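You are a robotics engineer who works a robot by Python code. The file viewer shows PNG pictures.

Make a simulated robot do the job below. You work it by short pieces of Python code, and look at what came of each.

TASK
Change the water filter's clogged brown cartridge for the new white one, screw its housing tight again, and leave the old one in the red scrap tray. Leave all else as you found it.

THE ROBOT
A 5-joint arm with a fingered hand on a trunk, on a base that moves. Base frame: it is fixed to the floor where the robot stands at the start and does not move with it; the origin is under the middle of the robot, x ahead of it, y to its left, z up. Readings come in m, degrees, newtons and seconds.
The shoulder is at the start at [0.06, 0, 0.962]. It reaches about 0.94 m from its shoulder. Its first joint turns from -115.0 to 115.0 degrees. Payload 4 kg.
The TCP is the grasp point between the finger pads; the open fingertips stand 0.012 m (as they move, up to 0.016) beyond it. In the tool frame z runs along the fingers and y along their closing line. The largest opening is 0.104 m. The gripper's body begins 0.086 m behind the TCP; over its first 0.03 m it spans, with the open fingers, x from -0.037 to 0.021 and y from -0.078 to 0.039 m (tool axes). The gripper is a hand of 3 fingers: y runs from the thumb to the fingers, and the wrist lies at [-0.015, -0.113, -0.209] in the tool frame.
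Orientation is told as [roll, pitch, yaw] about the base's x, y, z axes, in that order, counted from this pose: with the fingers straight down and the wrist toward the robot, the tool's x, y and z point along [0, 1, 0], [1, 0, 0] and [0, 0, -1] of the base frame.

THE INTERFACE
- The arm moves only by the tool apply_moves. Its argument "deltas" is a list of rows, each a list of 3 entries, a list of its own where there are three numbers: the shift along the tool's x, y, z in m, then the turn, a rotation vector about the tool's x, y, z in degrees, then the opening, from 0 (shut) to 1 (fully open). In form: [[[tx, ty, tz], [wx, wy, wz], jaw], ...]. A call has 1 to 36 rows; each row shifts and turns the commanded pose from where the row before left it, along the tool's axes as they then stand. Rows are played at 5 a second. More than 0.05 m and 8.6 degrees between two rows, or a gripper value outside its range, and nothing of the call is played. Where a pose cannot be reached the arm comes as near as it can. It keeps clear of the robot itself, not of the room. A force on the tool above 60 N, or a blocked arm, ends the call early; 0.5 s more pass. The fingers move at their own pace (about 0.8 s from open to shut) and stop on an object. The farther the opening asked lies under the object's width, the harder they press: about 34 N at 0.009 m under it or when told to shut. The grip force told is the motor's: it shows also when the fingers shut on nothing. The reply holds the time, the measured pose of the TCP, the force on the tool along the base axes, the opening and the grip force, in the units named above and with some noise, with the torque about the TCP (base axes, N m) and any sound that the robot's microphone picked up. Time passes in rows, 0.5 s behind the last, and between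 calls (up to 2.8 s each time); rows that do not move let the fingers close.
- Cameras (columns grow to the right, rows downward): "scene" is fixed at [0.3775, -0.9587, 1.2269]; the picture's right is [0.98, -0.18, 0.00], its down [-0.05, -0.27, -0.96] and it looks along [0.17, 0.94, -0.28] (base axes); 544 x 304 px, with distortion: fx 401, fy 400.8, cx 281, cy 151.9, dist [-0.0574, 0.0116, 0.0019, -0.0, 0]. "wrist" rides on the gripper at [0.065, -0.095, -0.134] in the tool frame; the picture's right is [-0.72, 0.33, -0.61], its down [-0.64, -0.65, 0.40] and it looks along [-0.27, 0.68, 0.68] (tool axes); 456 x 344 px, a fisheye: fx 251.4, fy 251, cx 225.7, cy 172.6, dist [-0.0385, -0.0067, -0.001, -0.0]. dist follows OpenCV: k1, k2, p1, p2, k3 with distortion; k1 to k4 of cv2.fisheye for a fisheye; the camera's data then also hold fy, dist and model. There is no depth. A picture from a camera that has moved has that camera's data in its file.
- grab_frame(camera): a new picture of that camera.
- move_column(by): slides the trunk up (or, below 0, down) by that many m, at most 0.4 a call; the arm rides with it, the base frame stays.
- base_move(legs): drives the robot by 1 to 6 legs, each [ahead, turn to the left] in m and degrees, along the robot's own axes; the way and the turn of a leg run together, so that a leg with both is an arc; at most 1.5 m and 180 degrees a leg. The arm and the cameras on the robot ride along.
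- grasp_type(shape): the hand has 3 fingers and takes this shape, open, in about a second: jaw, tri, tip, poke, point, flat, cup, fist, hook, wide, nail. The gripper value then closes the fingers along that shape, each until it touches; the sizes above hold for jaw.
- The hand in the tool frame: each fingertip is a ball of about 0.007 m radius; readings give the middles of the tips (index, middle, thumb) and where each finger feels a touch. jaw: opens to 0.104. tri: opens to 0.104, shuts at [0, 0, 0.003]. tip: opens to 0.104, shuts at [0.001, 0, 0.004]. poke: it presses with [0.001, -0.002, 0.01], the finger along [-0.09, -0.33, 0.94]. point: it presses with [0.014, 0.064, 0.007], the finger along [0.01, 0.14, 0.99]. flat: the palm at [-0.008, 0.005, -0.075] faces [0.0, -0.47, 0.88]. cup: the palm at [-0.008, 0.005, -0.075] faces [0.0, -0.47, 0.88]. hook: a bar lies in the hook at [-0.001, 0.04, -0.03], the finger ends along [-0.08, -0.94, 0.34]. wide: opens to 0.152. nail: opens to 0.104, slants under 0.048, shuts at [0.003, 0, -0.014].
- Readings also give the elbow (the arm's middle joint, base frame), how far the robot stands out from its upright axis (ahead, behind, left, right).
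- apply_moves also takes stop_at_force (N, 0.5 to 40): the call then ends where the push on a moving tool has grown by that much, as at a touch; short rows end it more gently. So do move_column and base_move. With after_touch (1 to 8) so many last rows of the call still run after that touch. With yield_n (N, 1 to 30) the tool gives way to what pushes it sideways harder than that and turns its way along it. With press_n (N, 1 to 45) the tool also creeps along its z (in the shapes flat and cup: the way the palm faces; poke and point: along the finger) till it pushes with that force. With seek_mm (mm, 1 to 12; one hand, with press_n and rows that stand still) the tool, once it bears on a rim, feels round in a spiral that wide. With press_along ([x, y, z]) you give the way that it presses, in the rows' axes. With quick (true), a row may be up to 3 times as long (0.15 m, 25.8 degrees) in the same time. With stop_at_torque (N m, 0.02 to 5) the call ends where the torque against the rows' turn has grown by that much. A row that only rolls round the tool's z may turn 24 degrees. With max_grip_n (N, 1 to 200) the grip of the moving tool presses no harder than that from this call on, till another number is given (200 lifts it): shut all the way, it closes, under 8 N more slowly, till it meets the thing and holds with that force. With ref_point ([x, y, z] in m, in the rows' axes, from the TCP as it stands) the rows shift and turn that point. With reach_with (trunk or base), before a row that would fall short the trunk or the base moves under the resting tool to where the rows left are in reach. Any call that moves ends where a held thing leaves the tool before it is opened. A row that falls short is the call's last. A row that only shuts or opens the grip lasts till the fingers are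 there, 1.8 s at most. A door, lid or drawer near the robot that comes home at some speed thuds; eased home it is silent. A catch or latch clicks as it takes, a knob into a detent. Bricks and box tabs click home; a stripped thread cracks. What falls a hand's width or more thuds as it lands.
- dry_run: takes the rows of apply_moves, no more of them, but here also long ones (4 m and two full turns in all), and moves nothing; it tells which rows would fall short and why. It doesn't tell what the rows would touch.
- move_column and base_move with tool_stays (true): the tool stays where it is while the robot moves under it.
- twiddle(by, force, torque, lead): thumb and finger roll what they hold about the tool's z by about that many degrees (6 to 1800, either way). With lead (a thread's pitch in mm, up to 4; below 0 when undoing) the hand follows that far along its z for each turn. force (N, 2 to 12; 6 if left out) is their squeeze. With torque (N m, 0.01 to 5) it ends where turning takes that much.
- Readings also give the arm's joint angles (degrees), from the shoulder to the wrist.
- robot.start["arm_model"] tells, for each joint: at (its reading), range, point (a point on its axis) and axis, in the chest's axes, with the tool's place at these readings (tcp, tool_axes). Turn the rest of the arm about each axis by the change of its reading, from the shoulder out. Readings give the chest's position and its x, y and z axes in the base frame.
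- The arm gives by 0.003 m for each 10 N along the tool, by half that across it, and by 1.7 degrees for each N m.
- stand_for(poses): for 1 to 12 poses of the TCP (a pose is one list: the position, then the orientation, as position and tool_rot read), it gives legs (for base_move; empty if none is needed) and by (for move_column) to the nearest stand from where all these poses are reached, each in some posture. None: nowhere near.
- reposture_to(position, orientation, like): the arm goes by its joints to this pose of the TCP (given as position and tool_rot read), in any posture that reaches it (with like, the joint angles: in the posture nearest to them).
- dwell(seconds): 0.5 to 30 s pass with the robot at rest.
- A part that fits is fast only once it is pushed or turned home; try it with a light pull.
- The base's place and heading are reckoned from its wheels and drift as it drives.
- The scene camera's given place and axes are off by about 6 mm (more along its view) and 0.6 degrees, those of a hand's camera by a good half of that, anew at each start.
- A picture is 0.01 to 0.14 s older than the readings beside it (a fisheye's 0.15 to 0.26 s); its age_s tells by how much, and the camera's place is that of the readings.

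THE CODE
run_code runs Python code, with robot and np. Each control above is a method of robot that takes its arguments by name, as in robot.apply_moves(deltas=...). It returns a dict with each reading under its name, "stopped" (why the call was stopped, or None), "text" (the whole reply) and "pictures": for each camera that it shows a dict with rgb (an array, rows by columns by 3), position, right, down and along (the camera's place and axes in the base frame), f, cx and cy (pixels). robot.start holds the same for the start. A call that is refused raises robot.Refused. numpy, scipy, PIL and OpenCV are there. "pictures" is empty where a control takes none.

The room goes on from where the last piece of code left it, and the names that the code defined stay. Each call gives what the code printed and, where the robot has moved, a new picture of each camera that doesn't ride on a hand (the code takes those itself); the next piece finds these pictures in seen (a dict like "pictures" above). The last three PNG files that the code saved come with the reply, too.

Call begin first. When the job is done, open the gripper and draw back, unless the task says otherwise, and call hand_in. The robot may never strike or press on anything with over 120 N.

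Request:
begin()

```text
The code runs in /workdir/runs/start0.
t: 0.0
position: [0.2198, 0.4778, 1.0186]
tool_rot: [0.5, 0.0, 69.2]
force: [0.5, -0.5, -0.2]
torque: [-0.02, -0.01, -0.02]
width: 0.1034
finger_force: 0.1
shape: jaw
fingertips: [[0.0058, 0.0579, 0.0027], [-0.012, 0.0588, 0.0042], [0.0, -0.0583, 0.0022]]
joint angles: [-69.7, 0.7, 0.0, 107.1, 0.0, 35.3, 0.8]
elbow: [0.0725, 0.0383, 1.3022]
trunk travel left (down, up): [-0.475, 0.515]
robot x, y, heading: [-0.0007, 0.0006, 0.1]
stands out: [0.286, 0.286, 0.549, 0.326]
chest position: [0.0005, 0.0005, 0.9626]
chest axes: [[1.0, 0.0, 0.0], [0.0, 1.0, -0.0002], [0.0, 0.0002, 1.0]]
at 0 s; pictures: scene
```

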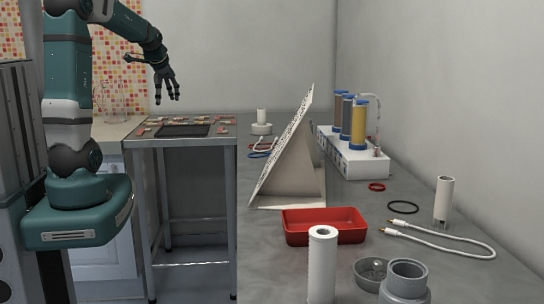

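```python
import numpy as np, cv2
from PIL import Image
print({k:v for k,v in robot.start.items() if k not in('pictures',)})
def save(p,name,s=2):
    im=Image.fromarray(p['rgb']); im=im.resize((int(im.width*s),int(im.height*s)),Image.LANCZOS); im.save(name)
r=robot.grab_frame(camera='scene'); print(r.keys()); 
ps=r['pictures']['scene']; print({k:v for k,v in ps.items() if k!='rgb'})
save(ps,'scene.png',3)
r=robot.grab_frame(camera='wrist'); pw=r['pictures']['wrist']; print({k:v for k,v in pw.items() if k!='rgb'})
save(pw,'wrist.png',2)
```

```text
{'stopped': None, 'text': 't: 0.0\nposition: [0.2198, 0.4778, 1.0186]\ntool_rot: [0.5, 0.0, 69.2]\nforce: [0.5, -0.5, -0.2]\ntorque: [-0.02, -0.01, -0.02]\nwidth: 0.1034\nfinger_force: 0.1\nshape: jaw\nfingertips: [[0.0058, 0.0579, 0.0027], [-0.012, 0.0588, 0.0042], [0.0, -0.0583, 0.0022]]\njoint angles: [-69.7, 0.7, 0.0, 107.1, 0.0, 35.3, 0.8]\nelbow: [0.0725, 0.0383, 1.3022]\ntrunk travel left (down, up): [-0.475, 0.515]\nrobot x, y, heading: [-0.0007, 0.0006, 0.1]\nstands out: [0.286, 0.286, 0.549, 0.326]\nchest position: [0.0005, 0.0005, 0.9626]\nchest axes: [[1.0, 0.0, 0.0], [0.0, 1.0, -0.0002], [0.0, 0.0002, 1.0]]', 't': 0.0, 'position': [0.2198, 0.4778, 1.0186], 'tool_rot': [0.5, 0.0, 69.2], 'force': [0.5, -0.5, -0.2], 'torque': [-0.02, -0.01, -0.02], 'width': 0.1034, 'finger_force': 0.1, 'shape': 'jaw', 'fingertips': [[0.0058, 0.0579, 0.0027], [-0.012, 0.0588, 0.0042], [0.0, -0.0583, 0.0022]], 'joint angles': [-69.7, 0.7, 0.0, 107.1, 0.0, 35.3, 0.8], 'elbow': [0.0725, 0.0383, 1.3022], 'trunk travel left (down, up)': [-0.475, 0.515], 'robot x, y, heading': [-0.0007, 0.0006, 0.1], 'stands out': [0.286, 0.286, 0.549, 0.326], 'chest position': [0.0005, 0.0005, 0.9626], 'chest axes': [[1.0, 0.0, 0.0], [0.0, 1.0, -0.0002],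 [0.0, 0.0002, 1.0]], 'arm_model': {'at': [-69.72, 0.66, 0.0, 107.07, 0.0, 35.28, 0.79], 'range': [[-112.0, 112.0], [-18.0, 155.0], [0.0, 0.0], [2.0, 147.0], [0.0, 0.0], [-115.0, 115.0], [-172.0, 172.0]], 'point': [[0.06, -0.0001, -0.0999], [0.06, -0.0002, 0.0001], [0.0604, 0.0009, 0.1019], [0.0743, 0.0385, 0.339], [0.1157, 0.1506, 0.3401], [0.1953, 0.366, 0.2667], [0.2099, 0.4056, 0.2108]], 'axis': [[0.0, 0.0002, -1.0], [-0.938, 0.3466, 0.0001], [0.0, 0.0, 0.0], [-0.938, 0.3466, 0.0001], [0.0, 0.0, 0.0], [-0.938, 0.3466, 0.0001], [0.2086, 0.5646, -0.7986]], 'slides': [False, False, False, False, False, False, False], 'tcp': [0.2201, 0.4781, 0.0576], 'tool_axes': [[-0.9341, 0.3569, 0.0084], [0.3569, 0.9342, 0.0001], [-0.0078, 0.003, -1.0]]}}
dict_keys(['stopped', 'text', 'taken', 'pictures'])
{'position': array([ 0.3775, -0.9587,  1.2269]), 'right': array([ 0.9834, -0.1812,  0.    ]), 'down': array([-0.0506, -0.2747, -0.9602]), 'along': array([ 0.174 ,  0.9443, -0.2793]), 'f': 401.0, 'cx': 281.0, 'cy': 151.9, 'fy': 400.8, 'dist': array([-0.0574,  0.0116,  0.0019, -0.    ,  0.    ]), 'model': 'radial', 'age_s': 0.091}
{'position': array([0.1259, 0.4113, 1.1547]), 'right': array([0.7938, 0.0466, 0.6063]), 'down': array([ 0.3622, -0.8371, -0.4099]), 'along': array([ 0.4884,  0.545 , -0.6814]), 'f': 251.4, 'cx': 225.7, 'cy': 172.6, 'fy': 251.0, 'dist': array([-0.0385, -0.0067, -0.001 , -0.    ]), 'model': 'fisheye', 'age_s': 0.192}
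at 0 s; pictures: scene.png, wrist.png
```

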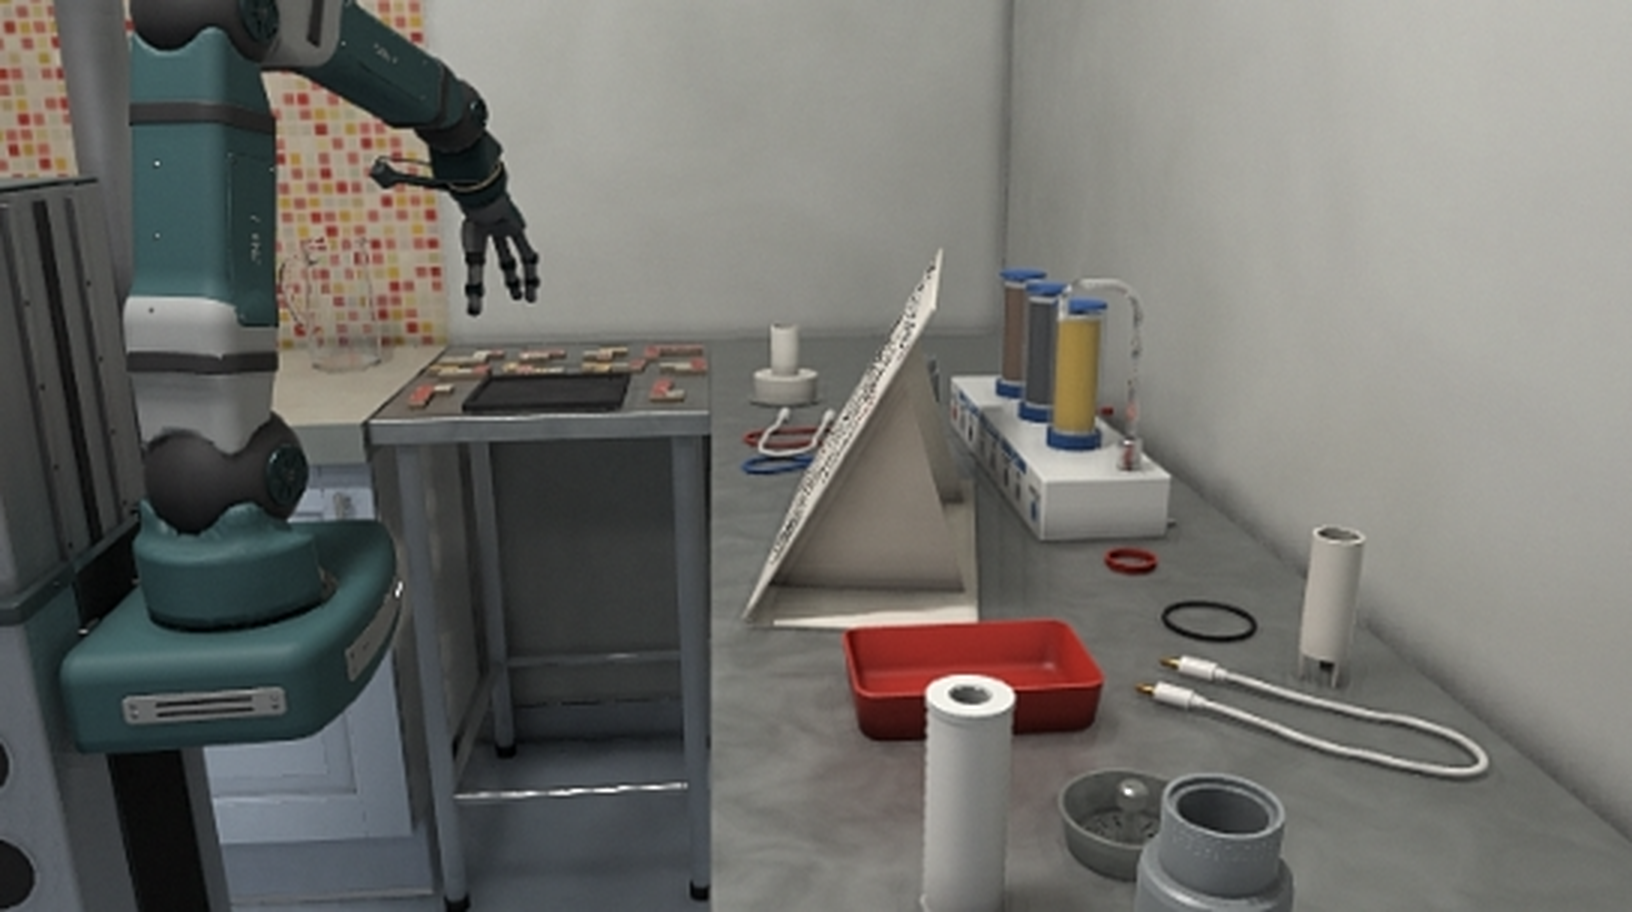

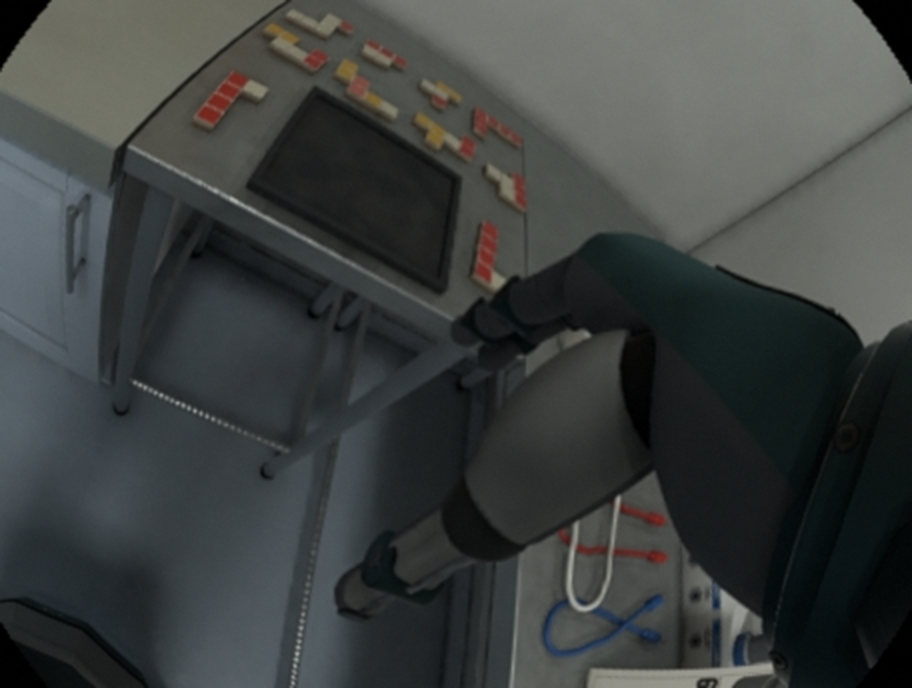

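```python
from scipy.spatial.transform import Rotation as Rot
from scipy.optimize import least_squares
np.set_printoptions(precision=4,suppress=True,linewidth=150)
R0=np.array([[0,1,0],[1,0,0],[0,0,-1.]]).T
def rpy2R(rpy): return Rot.from_euler('xyz',rpy,degrees=True).as_matrix()@R0
def R2rpy(R): return Rot.from_matrix(R@R0.T).as_euler('xyz',degrees=True)
print(rpy2R(robot.start['tool_rot']).T)
AM=robot.start['arm_model']
def fk_chest(q):
    R=np.eye(3); t=np.zeros(3)
    for i in range(7):
        a=np.array(AM['axis'][i]); 
        if np.linalg.norm(a)<.5: continue
        a=a/np.linalg.norm(a); p=np.array(AM['point'][i])
        Ri=Rot.from_rotvec(a*np.radians(q[i]-AM['at'][i])).as_matrix()
        ti=p-Ri@p
        t=R@ti+t; R=R@Ri
    U,_,Vt=np.linalg.svd(np.array(AM['tool_axes']).T)
    return R@np.array(AM['tcp'])+t, R@(U@Vt)
def fk(q,st=None):
    st=st or S
    C=np.array(st['chest axes']).T; c=np.array(st['chest position'])
    p,R=fk_chest(q); return C@p+c, C@R
S=robot.start
print(fk(S['joint angles']))
def ray(cam,u,v):
    K=np.array([[cam['f'],0,cam['cx']],[0,cam['fy'],cam['cy']],[0,0,1.]])
    pt=np.array([[[u,v]]],float)
    if cam['model']=='fisheye': n=cv2.fisheye.undistortPoints(pt,K,np.array(cam['dist'],float))[0,0]
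    else: n=cv2.undistortPoints(pt,K,np.array(cam['dist'],float))[0,0]
    d=n[0]*np.array(cam['right'])+n[1]*np.array(cam['down'])+np.array(cam['along'])
    return np.array(cam['position']),d/np.linalg.norm(d)
def proj(cam,P):
    P=np.atleast_2d(np.array(P,float))-np.array(cam['position'])
    X=np.stack([P@cam['right'],P@cam['down'],P@cam['along']],1)
    K=np.array([[cam['f'],0,cam['cx']],[0,cam['fy'],cam['cy']],[0,0,1.]])
    if cam['model']=='fisheye':
        r=np.hypot(X[:,0],X[:,1]); th=np.arctan2(r,X[:,2]); k=cam['dist']
        td=th*(1+k[0]*th**2+k[1]*th**4+k[2]*th**6+k[3]*th**8)
        s=td/np.maximum(r,1e-9)
        return np.stack([cam['cx']+cam['f']*X[:,0]*s,cam['cy']+cam['fy']*X[:,1]*s],1)
    return cv2.projectPoints(X,np.zeros(3),np.zeros(3),K,np.array(cam['dist'],float))[0][:,0]
def onz(cam,u,v,z):
    o,d=ray(cam,u,v); return o+d*(z-o[2])/d[2]
def tri(obs):
    A=np.zeros((3,3)); b=np.zeros(3); L=[]
    for cam,u,v in obs:
        o,d=ray(cam,u,v); M=np.eye(3)-np.outer(d,d); A+=M; b+=M@o; L.append((M,o))
    P=np.linalg.solve(A,b); return P,[round(float(np.linalg.norm(M@(P-o))),4) for M,o in L]
# table near left corner & tray corner
print(tri([(ps,368/3,420/3),(pw,130/2,145/2)]))
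print(tri([(ps,464/3,408/3),(pw,248/2,185/2)]))
print(tri([(ps,622/3,404/3),(pw,443/2,290/2)]))
for z in (0.8,0.85):
  for n,(u,v) in dict(edge=(712,700),edge2=(712,430),tray=(975,720),signL=(745,622),signR=(975,622),unit=(1040,540),bowl=(1120,860),plug=(1325,685)).items():
    print(z,n,onz(ps,u/3,v/3,z))
```

```text
[[-0.9348  0.3551  0.0087]
 [ 0.3551  0.9348  0.    ]
 [-0.0082  0.0031 -1.    ]]
(array([0.2207, 0.4784, 1.0195]), array([[-0.9339,  0.3574, -0.0084],
       [ 0.3574,  0.934 ,  0.0014],
       [ 0.0084, -0.0017, -1.    ]]))
(array([0.0101, 0.7406, 0.8134]), [0.0088, 0.0088])
(array([0.137 , 0.7588, 0.8162]), [0.0106, 0.0106])
(array([0.3646, 0.755 , 0.8107]), [0.0061, 0.0061])
0.8 edge [ 0.4282 -0.142   0.8   ]
0.8 edge2 [0.4896 0.6416 0.8   ]
0.8 tray [ 0.6133 -0.2073  0.8   ]
0.8 signL [ 0.4674 -0.0047  0.8   ]
0.8 signR [ 0.6623 -0.0407  0.8   ]
0.8 unit [0.786  0.1438 0.8   ]
0.8 bowl [ 0.6495 -0.3872  0.8   ]
0.8 plug [ 0.895  -0.2059  0.8   ]
0.85 edge [ 0.4223 -0.2377  0.85  ]
0.85 edge2 [0.4764 0.4542 0.85  ]
0.85 tray [ 0.5856 -0.2953  0.85  ]
0.85 signL [ 0.4569 -0.1165  0.85  ]
0.85 signR [ 0.629  -0.1483  0.85  ]
0.85 unit [0.7382 0.0147 0.85  ]
0.85 bowl [ 0.6176 -0.4541  0.85  ]
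0.85 plug [ 0.8344 -0.2941  0.85  ]
at 0 s; pictures: none, as the robot has not moved
```

```python
def upd(r,show=True):
    global S
    S=r
    if show:
        print('t',r['t'],'pos',r['position'],'rot',r['tool_rot'],'F',r['force'],'T',r['torque'],'w',r['width'],'ff',r['finger_force'],'q',r['joint angles'],'stopped',r['stopped'])
        known=('t:','position:','tool_rot:','force:','torque:','width:','finger_force:','shape:','fingertips:','joint angles:','elbow:','trunk travel','robot x','stands out','chest ')
        for l in r['text'].split('\n'):
            if l and not l.startswith(known): print('   >',l)
    return r
PICS={}
def wr(name=None,s=2):
    p=robot.grab_frame(camera='wrist')['pictures']['wrist']
    if name: PICS[name]=p; save(p,name+'.png',s)
    return p
def sc(name=None,s=3):
    p=robot.grab_frame(camera='scene')['pictures']['scene']
    if name: PICS[name]=p; save(p,name+'.png',s)
    return p
def goq(q,show=True):
    p,R=fk(q)
    return upd(robot.reposture_to(position=p.tolist(),orientation=R2rpy(R).tolist(),like=list(map(float,q))),show)
upd(robot.move_column(by=0.25))
q=list(S['joint angles']); q[0]=-30
print(fk(q)); goq(q)
robot.dwell(seconds=0.5)
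wr('w1')
q[0]=10; goq(q); robot.dwell(seconds=0.5); wr('w2')
q[0]=45; goq(q); robot.dwell(seconds=0.5); wr('w3')
```

```text
t 3.5 pos [0.2201, 0.479, 1.2685] rot [0.5, 0.0, 69.2] F [0.8, 0.4, -0.1] T [-0.04, 0.01, -0.01] w 0.1034 ff 0.0 q [-69.7, 0.6, 0.0, 107.1, 0.0, 35.3, 0.8] stopped None
(array([0.4876, 0.2653, 1.2681]), array([[-0.4903,  0.8715, -0.0041],
       [ 0.8715,  0.4903,  0.0074],
       [ 0.0084,  0.    , -1.    ]]))
t 5.3 pos [0.4869, 0.2661, 1.2674] rot [0.5, 0.0, 29.5] F [0.4, 0.4, 0.2] T [0.0, 0.01, -0.01] w 0.1034 ff 0.2 q [-30.2, 0.5, 0.0, 107.5, 0.0, 35.0, 0.9] stopped None
t 7.8 pos [0.5578, -0.0706, 1.2689] rot [0.5, 0.0, -10.7] F [0.1, -0.5, 0.0] T [0.01, 0.02, 0.0] w 0.1034 ff 0.1 q [10.0, 0.5, 0.0, 107.3, 0.0, 35.2, 0.9] stopped None
t 10.2 pos [0.4276, -0.3457, 1.2674] rot [0.5, -0.2, -45.8] F [-0.4, -0.1, 0.1] T [0.0, 0.04, 0.04] w 0.1034 ff 0.0 q [45.1, 0.4, 0.0, 107.6, 0.0, 34.7, 0.9] stopped None
at 11 s; pictures: scene, w1.png, w2.png, w3.png
```

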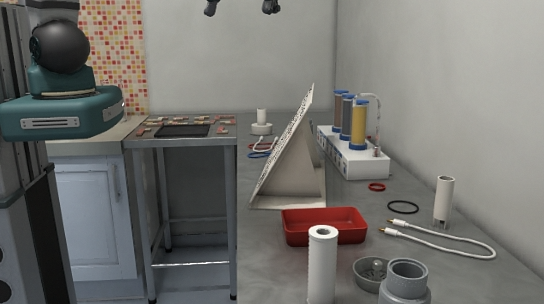

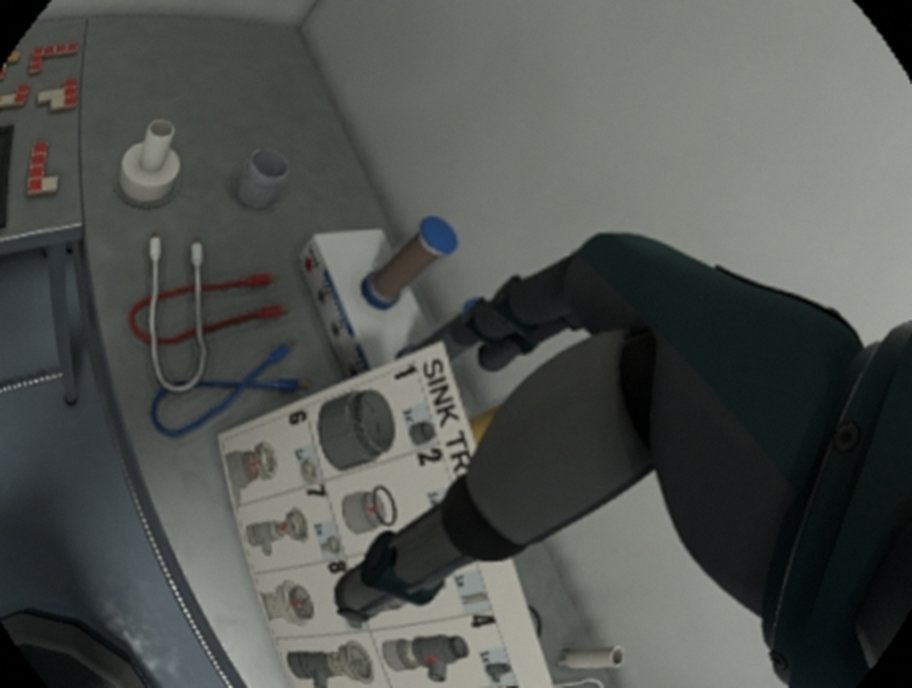

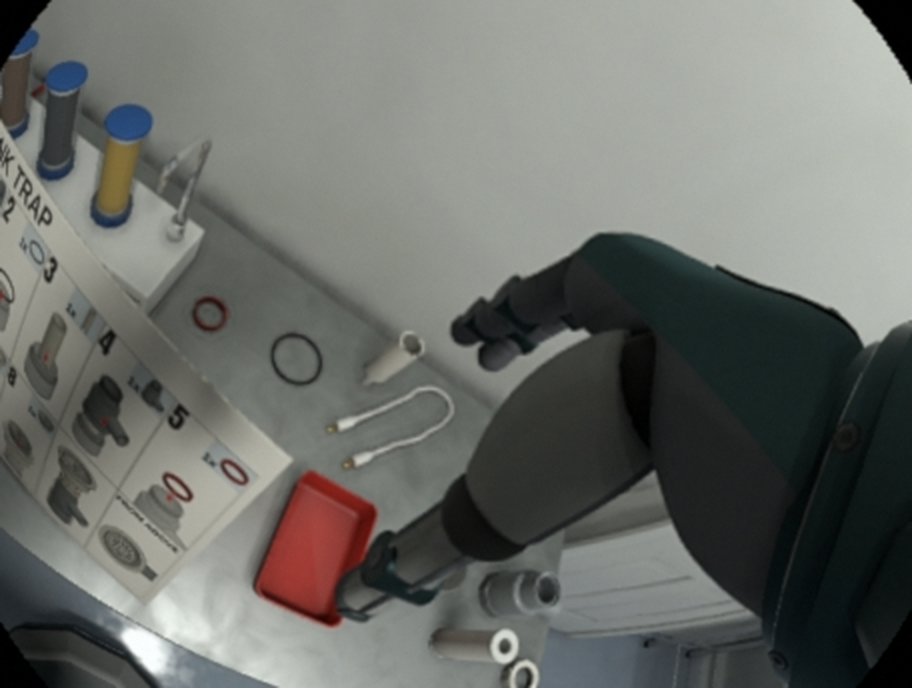

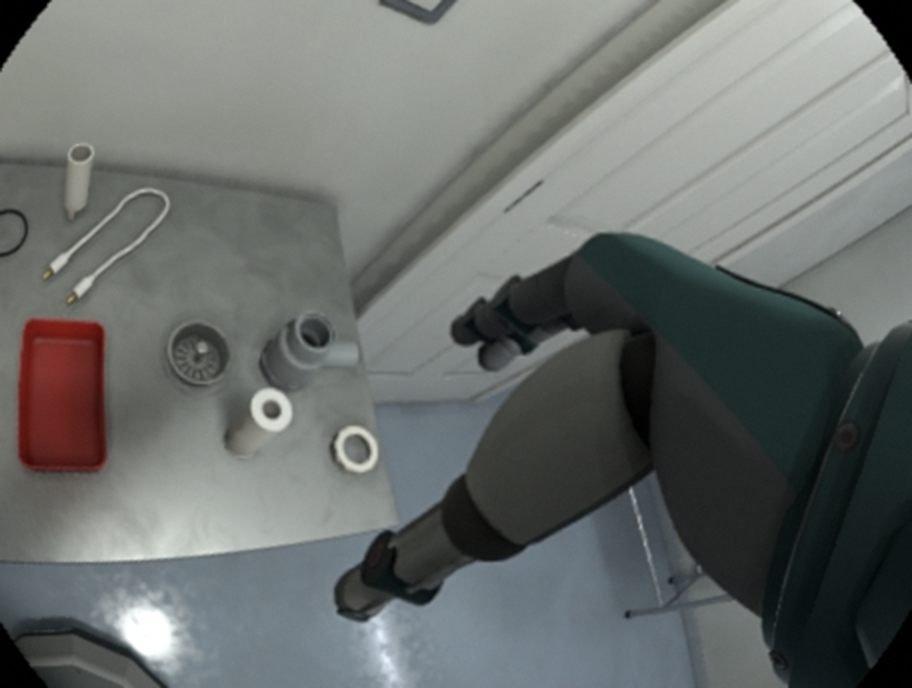

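```python
w1,w2,w3=PICS['w1'],PICS['w2'],PICS['w3']
print('cart top',tri([(ps,969/3,693/3),(w3,271/2,410/2),(w2,504/2,646/2)]))
print('yellow cap',tri([(ps,1082/3,304/3),(w2,128/2,120/2)]))
print('grey cap',tri([(ps,1046/3,287/3),(w2,66/2,75/2)]))
print('brown cap',tri([(ps,1022/3,273/3),(w1,438/2,235/2),(w2,22/2,40/2)]))
print('sign TL',tri([(ps,941/3,250/3),(w2,292/2,459/2)]))
print('sign BL',tri([(ps,745/3,622/3),(w2,146/2,603/2)]))
print('black ring',tri([(ps,1209/3,621/3),(w2,296/2,358/2)]))
print('red ring',tri([(ps,1131/3,559/3),(w2,210/2,313/2)]))
print('sign far top',onz(w1,444/2,342/2,1.1))
print('sign far bot',onz(w1,218/2,436/2,0.81))
```

```text
cart top (array([ 0.5394, -0.4224,  0.9385]), [0.0025, 0.0019, 0.003])
yellow cap (array([0.8499, 0.2407, 1.0221]), [0.0076, 0.0076])
grey cap (array([0.8536, 0.3616, 1.0235]), [0.0067, 0.0067])
brown cap (array([0.8596, 0.4752, 1.0235]), [0.0099, 0.0064, 0.0064])
sign TL (array([ 0.6028, -0.067 ,  1.1166]), [0.0156, 0.0156])
sign BL (array([ 0.4594, -0.0335,  0.8133]), [0.0052, 0.0052])
black ring (array([ 0.8482, -0.0932,  0.8055]), [0.0056, 0.0056])
red ring (array([0.8352, 0.044 , 0.8104]), [0.0067, 0.0067])
sign far top [0.6874 0.3262 1.1   ]
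sign far bot [0.5628 0.3694 0.81  ]
at 11 s; pictures: none, as the robot has not moved
```

```python
print(onz(w3,335/2,205/2,.81),onz(w3,0,160/2,.81),onz(w3,398/2,527/2,.81),onz(w3,0,560/2,.81),onz(w1,300/2,28/2,.81),onz(w1,385/2,210/2,.81))
CAMp=np.array([0.065,-0.095,-0.134])
# better camera-in-tool from the pictures
Rt=rpy2R(S['tool_rot']); pt=np.array(S['position'])
CAMR=Rt.T@np.stack([w3['right'],w3['down'],w3['along']],1); print(CAMR.T, Rt.T@(w3['position']-pt))
IDX=[0,1,3,5,6]
LO=np.array([AM['range'][i][0] for i in IDX]); HI=np.array([AM['range'][i][1] for i in IDX])
def q7(x):
    q=np.zeros(7); q[IDX]=x; return q
def camat(p,R):
    C=R@CAMR; c=dict(w3); c.update(position=p+R@CAMp,right=C[:,0],down=C[:,1],along=C[:,2]); return c
def links(q,st=None):
    st=st or S
    C=np.array(st['chest axes']).T; c=np.array(st['chest position'])
    R=np.eye(3); t=np.zeros(3); out=[]
    for i in range(7):
        p=np.array(AM['point'][i]); out.append(C@(R@p+t)+c)
        a=np.array(AM['axis'][i])
        if np.linalg.norm(a)<.5: continue
        a=a/np.linalg.norm(a)
        Ri=Rot.from_rotvec(a*np.radians(q[i]-AM['at'][i])).as_matrix()
        t=R@(p-Ri@p)+t; R=R@Ri
    return np.array(out)
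def look_ik(cpos,target,px=(150,130),seeds=None,n=12):
    res=[]
    rng=np.random.default_rng(0)
    c0=dict(w3); c0.update(position=np.zeros(3),right=np.array([1.,0,0]),down=np.array([0,1.,0]),along=np.array([0,0,1.]))
    dc=ray(c0,*px)[1]
    def f(x):
        p,R=fk(q7(x)); cp=p+R@CAMp; d=np.array(target)-cp; d/=np.linalg.norm(d)
        return np.r_[(cp-cpos)*5,(R@CAMR@dc-d)]
    for k in range(n):
        x0=np.clip(np.array(S['joint angles'])[IDX],LO+1,HI-1) if k==0 else rng.uniform(LO+5,HI-5)
        s=least_squares(f,x0,bounds=(LO+1,HI-1))
        if not any(np.abs(s.x-r[1]).max()<3 for r in res): res.append((s.cost,s.x))
    res.sort(key=lambda r:r[0])
    for c,x in res[:4]:
        p,R=fk(q7(x)); print(round(c,5),x.round(1),'tcp',p.round(3),'z',R[:,2].round(2),'wrist',links(q7(x))[5].round(3))
    return [q7(x) for c,x in res]
print(links(S['joint angles']))
qs=look_ik(np.array([0.72,-0.15,1.40]),[0.72,0.2,0.85])
```

```text
[ 0.9363 -0.6538  0.81  ] [ 0.9788 -0.0453  0.81  ] [ 0.3904 -0.6149  0.81  ] [ 0.4272 -0.0807  0.81  ] [1.0649 1.2517 0.81  ] [1.0177 0.6518 0.81  ]
[[-0.7185  0.3261 -0.6143]
 [-0.6421 -0.6504  0.4057]
 [-0.2672  0.686   0.6768]] [ 0.0647 -0.0967 -0.1339]
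[[ 0.0591 -0.0003  1.1104]
 [ 0.059  -0.0003  1.2104]
 [ 0.0596 -0.0008  1.3122]
 [ 0.0871 -0.0285  1.5495]
 [ 0.1715 -0.1132  1.55  ]
 [ 0.3333 -0.2755  1.4754]
 [ 0.3633 -0.3056  1.4197]]
0.13325 [ 18.2  59.2  16.5 114.   30. ] tcp [ 0.622 -0.153  1.247] z [-0.52  0.49 -0.7 ] wrist [ 0.672 -0.202  1.476]
0.16557 [   2.8   61.1   12.3   97.5 -150. ] tcp [ 0.761 -0.065  1.25 ] z [ 0.63 -0.33 -0.71] wrist [ 0.702 -0.032  1.479]
1.51534 [  23.    78.7    3.  -114.    -1.6] tcp [ 0.608 -0.218  1.546] z [ 0.07 -0.05  1.  ] wrist [ 0.69  -0.268  1.328]
5.5223 [-111.   154.   146.    74.1 -171. ] tcp [ 0.144 -0.166  1.27 ] z [ 0.23 -0.32  0.92] wrist [ 0.135 -0.197  1.034]
at 11 s; pictures: none, as the robot has not moved
```

```python
qs=look_ik(np.array([0.66,-0.18,1.38]),[0.72,0.2,0.85],px=(170,110))
goq(qs[0]); robot.dwell(seconds=0.5); wr('w4',3)
```

```text
0.11002 [   9.5   62.    12.3   94.2 -105.8] tcp [ 0.734 -0.152  1.237] z [ 0.22 -0.62 -0.75] wrist [ 0.699 -0.108  1.468]
0.1275 [ 19.6  64.3  12.3 110.5 -32.5] tcp [ 0.614 -0.205  1.213] z [-0.68 -0.1  -0.73] wrist [ 0.679 -0.221  1.442]
0.2278 [  6.8  30.7  68.7  69.1 171. ] tcp [ 0.698 -0.086  1.238] z [ 0.75  0.01 -0.66] wrist [ 0.617 -0.067  1.462]
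1.43108 [  27.6   78.8    3.  -114.     4.5] tcp [ 0.589 -0.257  1.544] z [0.09 0.   1.  ] wrist [ 0.667 -0.318  1.327]
t 13.5 pos [0.735, -0.152, 1.2363] rot [-14.2, 39.3, 87.4] F [0.3, -0.3, -0.6] T [-0.02, 0.03, -0.01] w 0.1034 ff 0.0 q [9.6, 58.7, 0.0, 18.9, 0.0, 90.9, -105.8] stopped None
at 14 s; pictures: scene, w4.png
```

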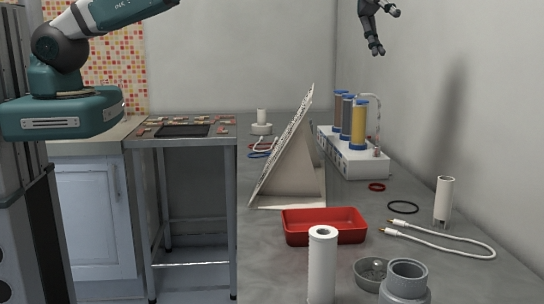

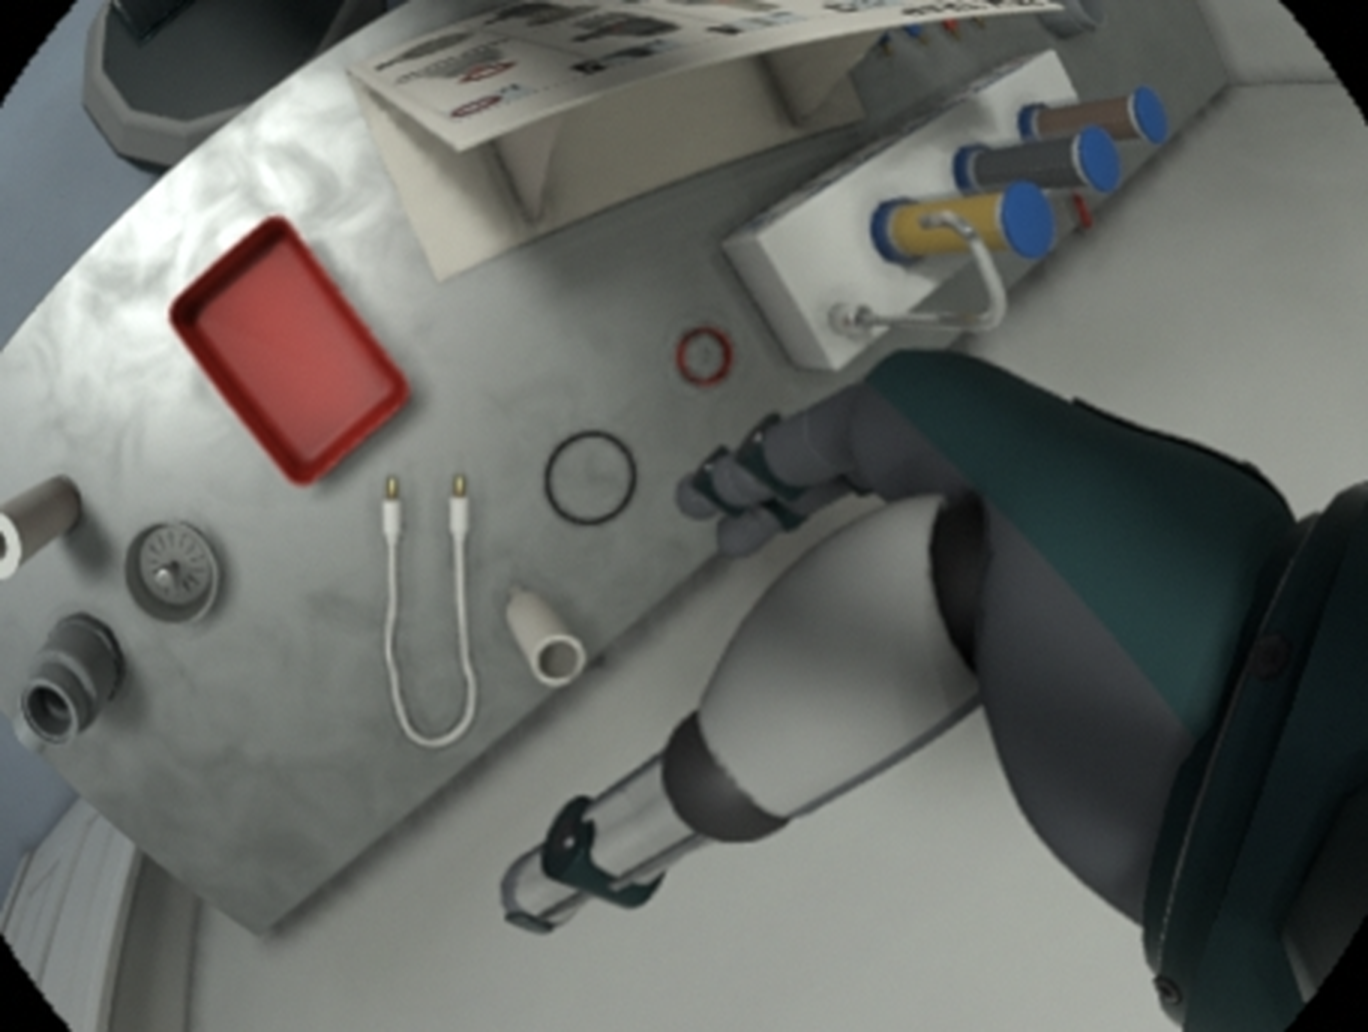

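```python
print(S['chest position'],S['trunk travel left (down, up)'])
def look_ik(cpos,target,px=(150,130),n=16,wp=5,show=4):
    res=[]
    rng=np.random.default_rng(0)
    c0=dict(w3); c0.update(position=np.zeros(3),right=np.array([1.,0,0]),down=np.array([0,1.,0]),along=np.array([0,0,1.]))
    dc=ray(c0,*px)[1]
    def f(x):
        p,R=fk(q7(x)); cp=p+R@CAMp; d=np.array(target)-cp; d/=np.linalg.norm(d)
        return np.r_[(cp-cpos)*wp,(R@CAMR@dc-d)*2]
    for k in range(n):
        x0=np.clip(np.array(S['joint angles'])[IDX],LO+2,HI-2) if k==0 else rng.uniform(LO+5,HI-5)
        s=least_squares(f,x0,bounds=(LO+1,HI-1))
        if not any(np.abs(s.x-r[1]).max()<3 for r in res): res.append((s.cost,s.x))
    res.sort(key=lambda r:r[0])
    for c,x in res[:show]:
        p,R=fk(q7(x)); print(round(c,5),x.round(1),'tcp',p.round(3),'z',R[:,2].round(2),'cam',(p+R@CAMp).round(3),'wrist',links(q7(x))[5].round(3),'px',proj(camat(p,R),target)[0].round())
    return [q7(x) for c,x in res]
qs=look_ik(np.array([0.55,0.48,1.30]),[0.85,0.42,0.9],px=(170,120))
```

```text
[0.0001, -0.0008, 1.211] [-0.725, 0.265]
0.11922 [-35.4  36.7  77.8  40.8  83.7] tcp [0.593 0.422 1.138] z [-0.12  0.65 -0.75] cam [0.584 0.419 1.315] wrist [0.526 0.329 1.348] px [202.  93.]
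0.30962 [ -42.2   45.6   58.5   42.4 -171. ] tcp [0.651 0.507 1.194] z [ 0.76  0.56 -0.34] cam [0.617 0.39  1.322] wrist [0.521 0.416 1.372] px [114.  84.]
3.80889 [111.  154.  146.  -43.8 -35.7] tcp [0.213 0.421 1.015] z [-0.01  0.96  0.28] cam [0.211 0.259 1.087] wrist [0.135 0.196 1.035] px [161. -67.]
8.69947 [ 41.1 154.  146.  114.   -0.5] tcp [0.07  0.01  1.144] z [ 0.75 -0.66 -0.02] cam [0.011 0.148 1.051] wrist [-0.099  0.138  1.035] px [-99.  92.]
at 14 s; pictures: none, as the robot has not moved
```

```python
upd(robot.move_column(by=0.10))
goq(q7([-45,50,50,55,-100])); robot.dwell(seconds=0.5); wr('w5',3)
```

```text
t 15.7 pos [0.7349, -0.1525, 1.3351] rot [-14.3, 39.3, 87.4] F [0.1, 0.2, -0.3] T [0.02, 0.04, -0.01] w 0.1036 ff 0.0 q [9.6, 58.2, 0.0, 19.9, 0.0, 90.4, -105.7] stopped None
t 18.1 pos [0.6046, 0.4906, 1.2574] rot [-31.4, 37.2, 125.8] F [0.4, 0.2, 0.0] T [0.0, 0.01, 0.02] w 0.1038 ff 0.1 q [-44.9, 50.3, 0.0, 49.6, 0.0, 55.2, -100.1] stopped None
at 19 s; pictures: scene, w5.png
```

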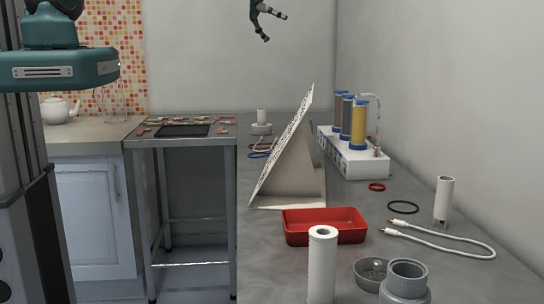

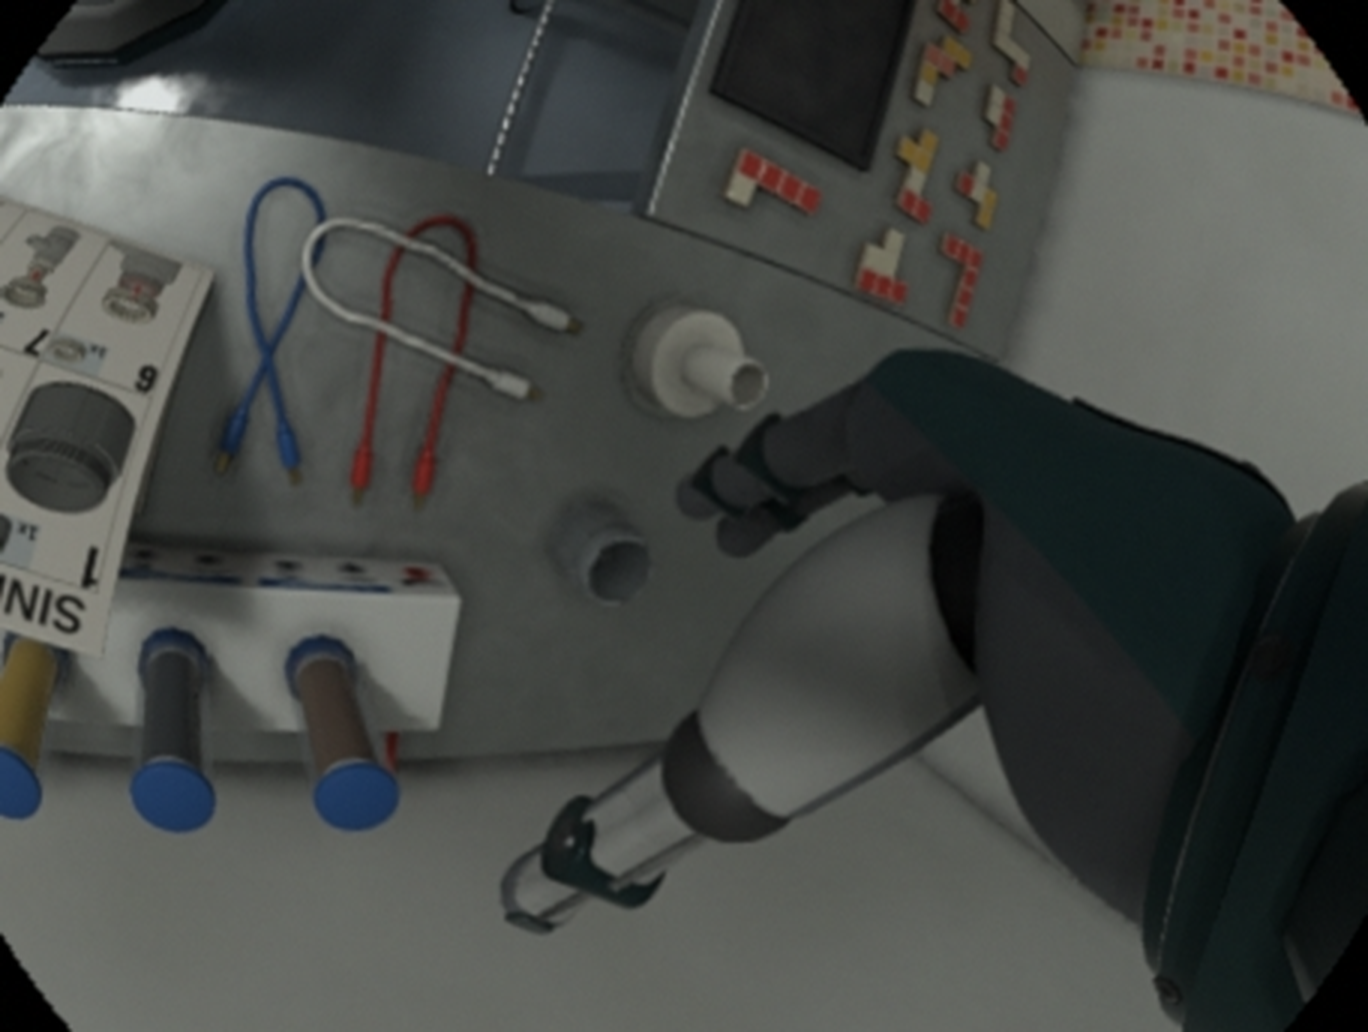

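```python
w4,w5=PICS['w4'],PICS['w5']
print('brown cap',tri([(ps,1022/3,273/3),(w1,438/2,235/2),(w4,1150/3,114/3),(w5,356/3,796/3)]))
print('grey cap',tri([(ps,1046/3,287/3),(w2,66/2,75/2),(w4,1098/3,159/3),(w5,174/3,796/3)]))
print('lever',tri([(ps,1106/3,412/3),(w4,1082/3,213/3),(w5,392/3,750/3)]))
print('box front-left top',tri([(ps,952/3,377/3),(w4,1057/3,52/3),(w5,460/3,597/3),(w1,316/2,235/2)]))
print('box back-left top',tri([(w5,440/3,727/3),(w1,382/2,231/2)]))
print('sign far top',tri([(w5,103/3,655/3),(w1,444/2,342/2),(w4,1062/3,10/3)]))
print('sign near top',tri([(w2,292/2,459/2),(w4,459/3,150/3)]))
print('sign far bot',tri([(w5,215/3,270/3),(w1,218/2,436/2)]))
print('table corner',tri([(w5,648/3,213/3),(w1,82/2,226/2)]))
print('grey cup top',tri([(w5,617/3,572/3),(w1,270/2,163/2)]))
print('white top',tri([(w5,745/3,383/3),(w1,160/2,130/2)]))
print('edge',onz(w5,0,103/3,.81),onz(w5,490/3,173/3,.81))
```

```text
brown cap (array([0.8554, 0.47  , 1.0262]), [0.0113, 0.0058, 0.007, 0.0013])
grey cap (array([0.8455, 0.3504, 1.0282]), [0.0093, 0.0071, 0.0036, 0.0027])
lever (array([1.0044, 0.5496, 0.8205]), [0.018, 0.0105, 0.0095])
box front-left top (array([0.8001, 0.5843, 0.873 ]), [0.0118, 0.0064, 0.0043, 0.0054])
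box back-left top (array([0.9501, 0.5887, 0.8427]), [0.0001, 0.0001])
sign far top (array([0.7111, 0.3302, 1.0785]), [0.0009, 0.0009, 0.0003])
sign near top (array([ 0.6017, -0.0737,  1.0744]), [0.0011, 0.0011])
sign far bot (array([0.5647, 0.3691, 0.8066]), [0.0012, 0.0012])
table corner (array([0.4699, 0.7151, 0.802 ]), [0.0012, 0.0012])
grey cup top (array([0.7794, 0.7328, 0.8626]), [0.0021, 0.0021])
white top (array([0.5909, 0.7843, 0.9033]), [0.0001, 0.0001])
edge [0.441  0.1492 0.81  ] [0.4669 0.5671 0.81  ]
at 19 s; pictures: none, as the robot has not moved
```

```python
print(S['chest position'])
qs=look_ik(np.array([0.1,0.35,1.15]),[0.5,0.4,0.3],px=(170,120))
```

```text
[0.0001, 0.0014, 1.3112]
0.0997 [-69.1  34.1 146.   -9.2  83.6] tcp [0.135 0.3   0.986] z [-0.54  0.27 -0.8 ] cam [0.146 0.337 1.158] wrist [0.152 0.242 1.216] px [206.  89.]
0.17803 [ 111.   154.   146.  -102.9  -85. ] tcp [0.135 0.291 0.915] z [-0.46  0.48 -0.75] cam [0.149 0.299 1.091] wrist [0.136 0.198 1.135] px [208.  91.]
0.30224 [ -85.9   32.5  137.2   -4.1 -171. ] tcp [0.109 0.403 1.015] z [ 0.15  0.77 -0.63] cam [0.169 0.343 1.17 ] wrist [0.082 0.314 1.235] px [99. 75.]
0.79472 [ 111.   154.   146.  -101.2  171. ] tcp [0.141 0.239 0.9  ] z [-0.02 -0.32 -0.95] cam [0.06  0.208 1.054] wrist [0.136 0.198 1.135] px [232. 216.]
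at 19 s; pictures: none, as the robot has not moved
```

```python
q=q7([-65,25,130,-5,84]); print(fk(q), links(q))
q1=q7([-60,10,110,20,0]); print(fk(q1))
goq(q1); goq(q); robot.dwell(seconds=0.5); wr('w6',3)
```

```text
(array([0.2333, 0.4595, 1.0992]), array([[ 0.2692,  0.8777, -0.3966],
       [ 0.8248,  0.0025,  0.5654],
       [ 0.4972, -0.4793, -0.7232]])) [[0.0601 0.0013 1.2113]
 [0.0601 0.0012 1.3113]
 [0.0783 0.0402 1.4036]
 [0.135  0.162  1.603 ]
 [0.1696 0.2362 1.516 ]
 [0.2126 0.3284 1.2974]
 [0.2275 0.3602 1.2368]]
(array([0.3199, 0.4815, 1.291 ]), array([[-0.866 ,  0.4993,  0.0263],
       [ 0.5   ,  0.8649,  0.0452],
       [-0.0002,  0.0523, -0.9986]]))
t 20.9 pos [0.3208, 0.4812, 1.2917] rot [0.1, -3.2, 59.9] F [-0.3, 0.1, -0.5] T [0.02, -0.05, -0.01] w 0.1038 ff 0.1 q [-60.0, 10.1, 0.0, 109.9, 0.0, 19.9, 0.1] stopped None
t 23.1 pos [0.2329, 0.46, 1.0987] rot [34.7, 28.8, 0.2] F [0.5, -0.1, 0.3] T [-0.01, 0.04, -0.02] w 0.1038 ff 0.1 q [-65.0, 25.1, 0.0, 129.8, 0.0, -5.0, 84.1] stopped None
at 24 s; pictures: scene, w6.png
```

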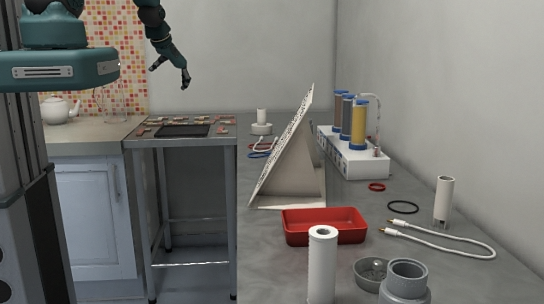

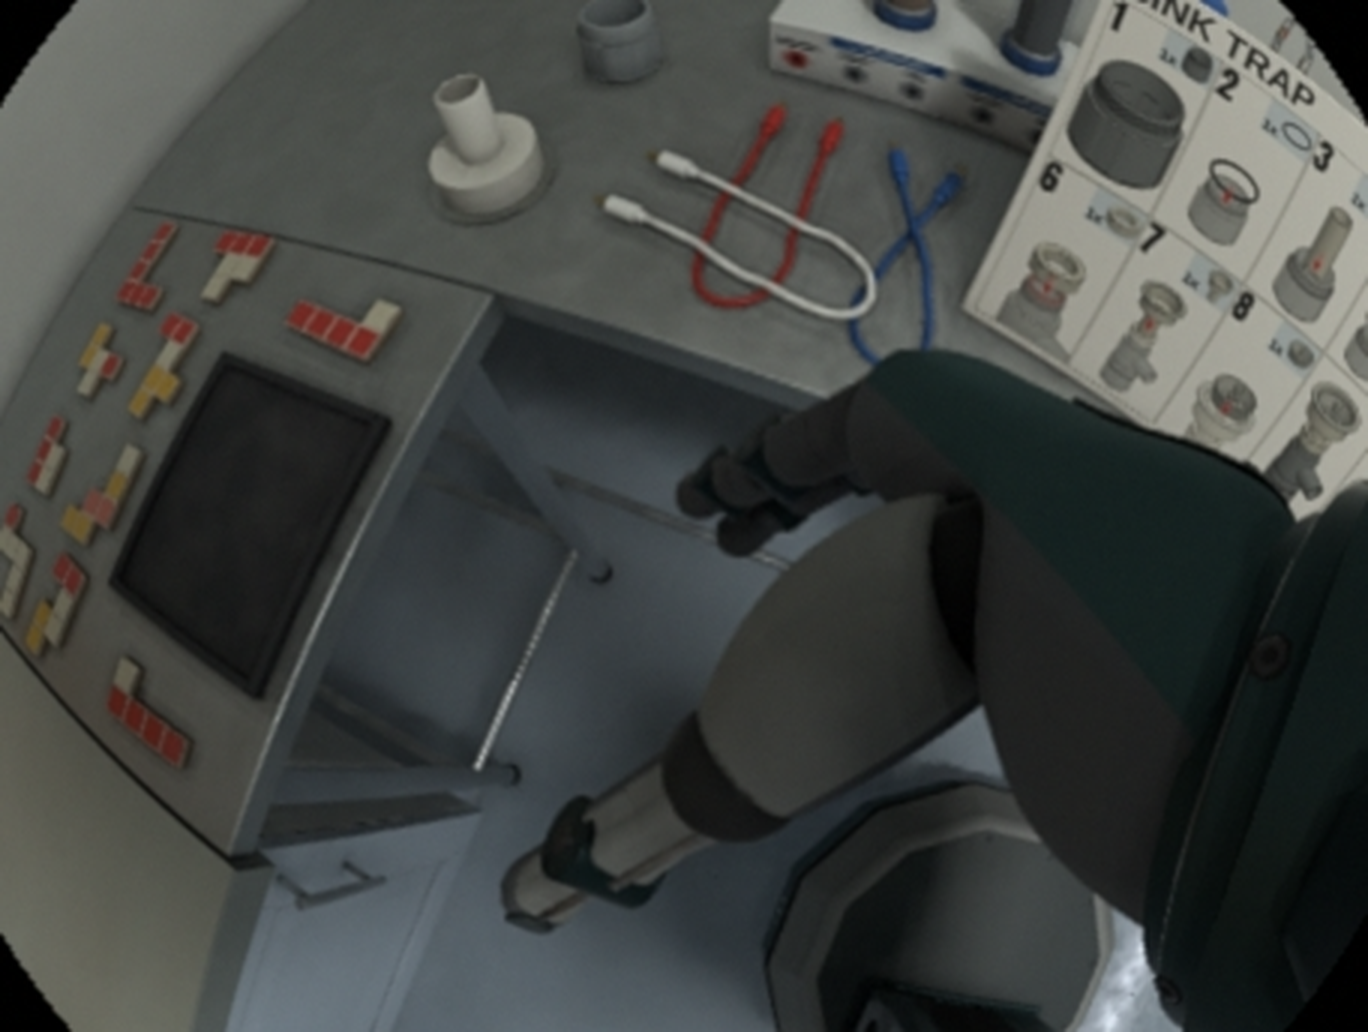

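```python
w6=PICS['w6']
print('bar',onz(w6,560/3,480/3,.2),onz(w6,780/3,565/3,.2),'foot',onz(w6,600/3,573/3,0.01),onz(w6,512/3,774/3,0.01))
goq(q7([-60,10,110,20,0])); goq(q7([0,0,110,30,0]))
upd(robot.base_move(legs=[[0,61.5],[0.273,0],[0,-61.5]]))
print(S['robot x, y, heading'],S['stands out'],S['chest position'])
```

```text
bar [0.5169 0.819  0.2   ] [0.4953 0.457  0.2   ] foot [0.4306 0.7522 0.01  ] [0.0451 0.7724 0.01  ]
t 25.6 pos [0.3192, 0.4805, 1.2911] rot [-0.1, -2.9, 60.2] F [0.3, 0.5, 0.4] T [0.04, 0.0, -0.01] w 0.1038 ff 0.1 q [-60.1, 10.2, 0.0, 109.7, 0.0, 20.2, -0.2] stopped None
t 28.2 pos [0.5673, 0.015, 1.362] rot [0.2, -3.0, 0.0] F [0.2, -0.7, -0.5] T [0.02, 0.01, 0.01] w 0.1038 ff 0.0 q [-0.1, 0.1, 0.0, 110.0, 0.0, 30.0, 0.2] stopped None
t 35.6 pos [0.6963, 0.2681, 1.3621] rot [0.1, -2.9, 0.3] F [-0.1, 0.2, 0.2] T [0.0, -0.02, 0.01] w 0.1038 ff 0.1 q [-0.1, 0.1, 0.0, 109.9, 0.0, 30.1, 0.1] stopped None
[0.1333, 0.2478, 0.1] [0.642, 0.286, 0.326, 0.326] [0.1309, 0.2493, 1.312]
at 36 s; pictures: scene
```

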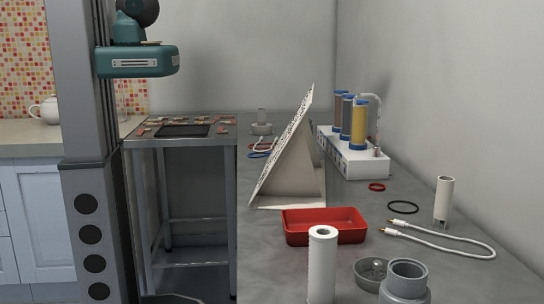

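```python
qs=look_ik(np.array([0.78,0.62,1.28]),[0.93,0.52,0.85],px=(170,130))
print()
qs2=look_ik(np.array([0.66,0.55,1.15]),[0.855,0.47,0.93],px=(170,130))
```

```text
0.05278 [-24.9  49.4  73.2  46.5  83.4] tcp [0.769 0.562 1.116] z [-0.18  0.58 -0.8 ] cam [0.797 0.579 1.289] wrist [0.734 0.505 1.345] px [192. 111.]
0.15991 [ -32.4   59.9   51.4   52.1 -171. ] tcp [0.837 0.64  1.14 ] z [ 0.72  0.35 -0.59] cam [0.82  0.554 1.293] wrist [0.743 0.604 1.357] px [128. 103.]
9.0574 [ 49.4 154.  146.  114.   -4.5] tcp [0.201 0.257 1.245] z [ 0.62 -0.79 -0.02] cam [0.163 0.4   1.148] wrist [0.053 0.409 1.136] px [-115.  119.]

0.09498 [-17.9  49.2 109.5 -11.   63.5] tcp [0.72  0.464 0.989] z [ 0.02  0.57 -0.82] cam [0.677 0.476 1.16 ] wrist [0.614 0.389 1.189] px [195. 120.]
0.24225 [ -28.5   50.4  100.6   -9.1 -171. ] tcp [0.78  0.55  1.043] z [ 0.89  0.38 -0.26] cam [0.711 0.44  1.163] wrist [0.62  0.486 1.208] px [135. 108.]
3.17664 [111.  154.  146.  -67.9 -21.1] tcp [0.341 0.642 1.021] z [ 0.14  0.99 -0.05] cam [0.357 0.51  1.137] wrist [0.265 0.447 1.136] px [102. -97.]
6.41239 [ 34.9 154.  146.  114.  -27.7] tcp [0.191 0.246 1.243] z [ 0.63 -0.77  0.04] cam [0.128 0.362 1.126] wrist [0.017 0.369 1.136] px [-66.  43.]
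at 36 s; pictures: none, as the robot has not moved
```

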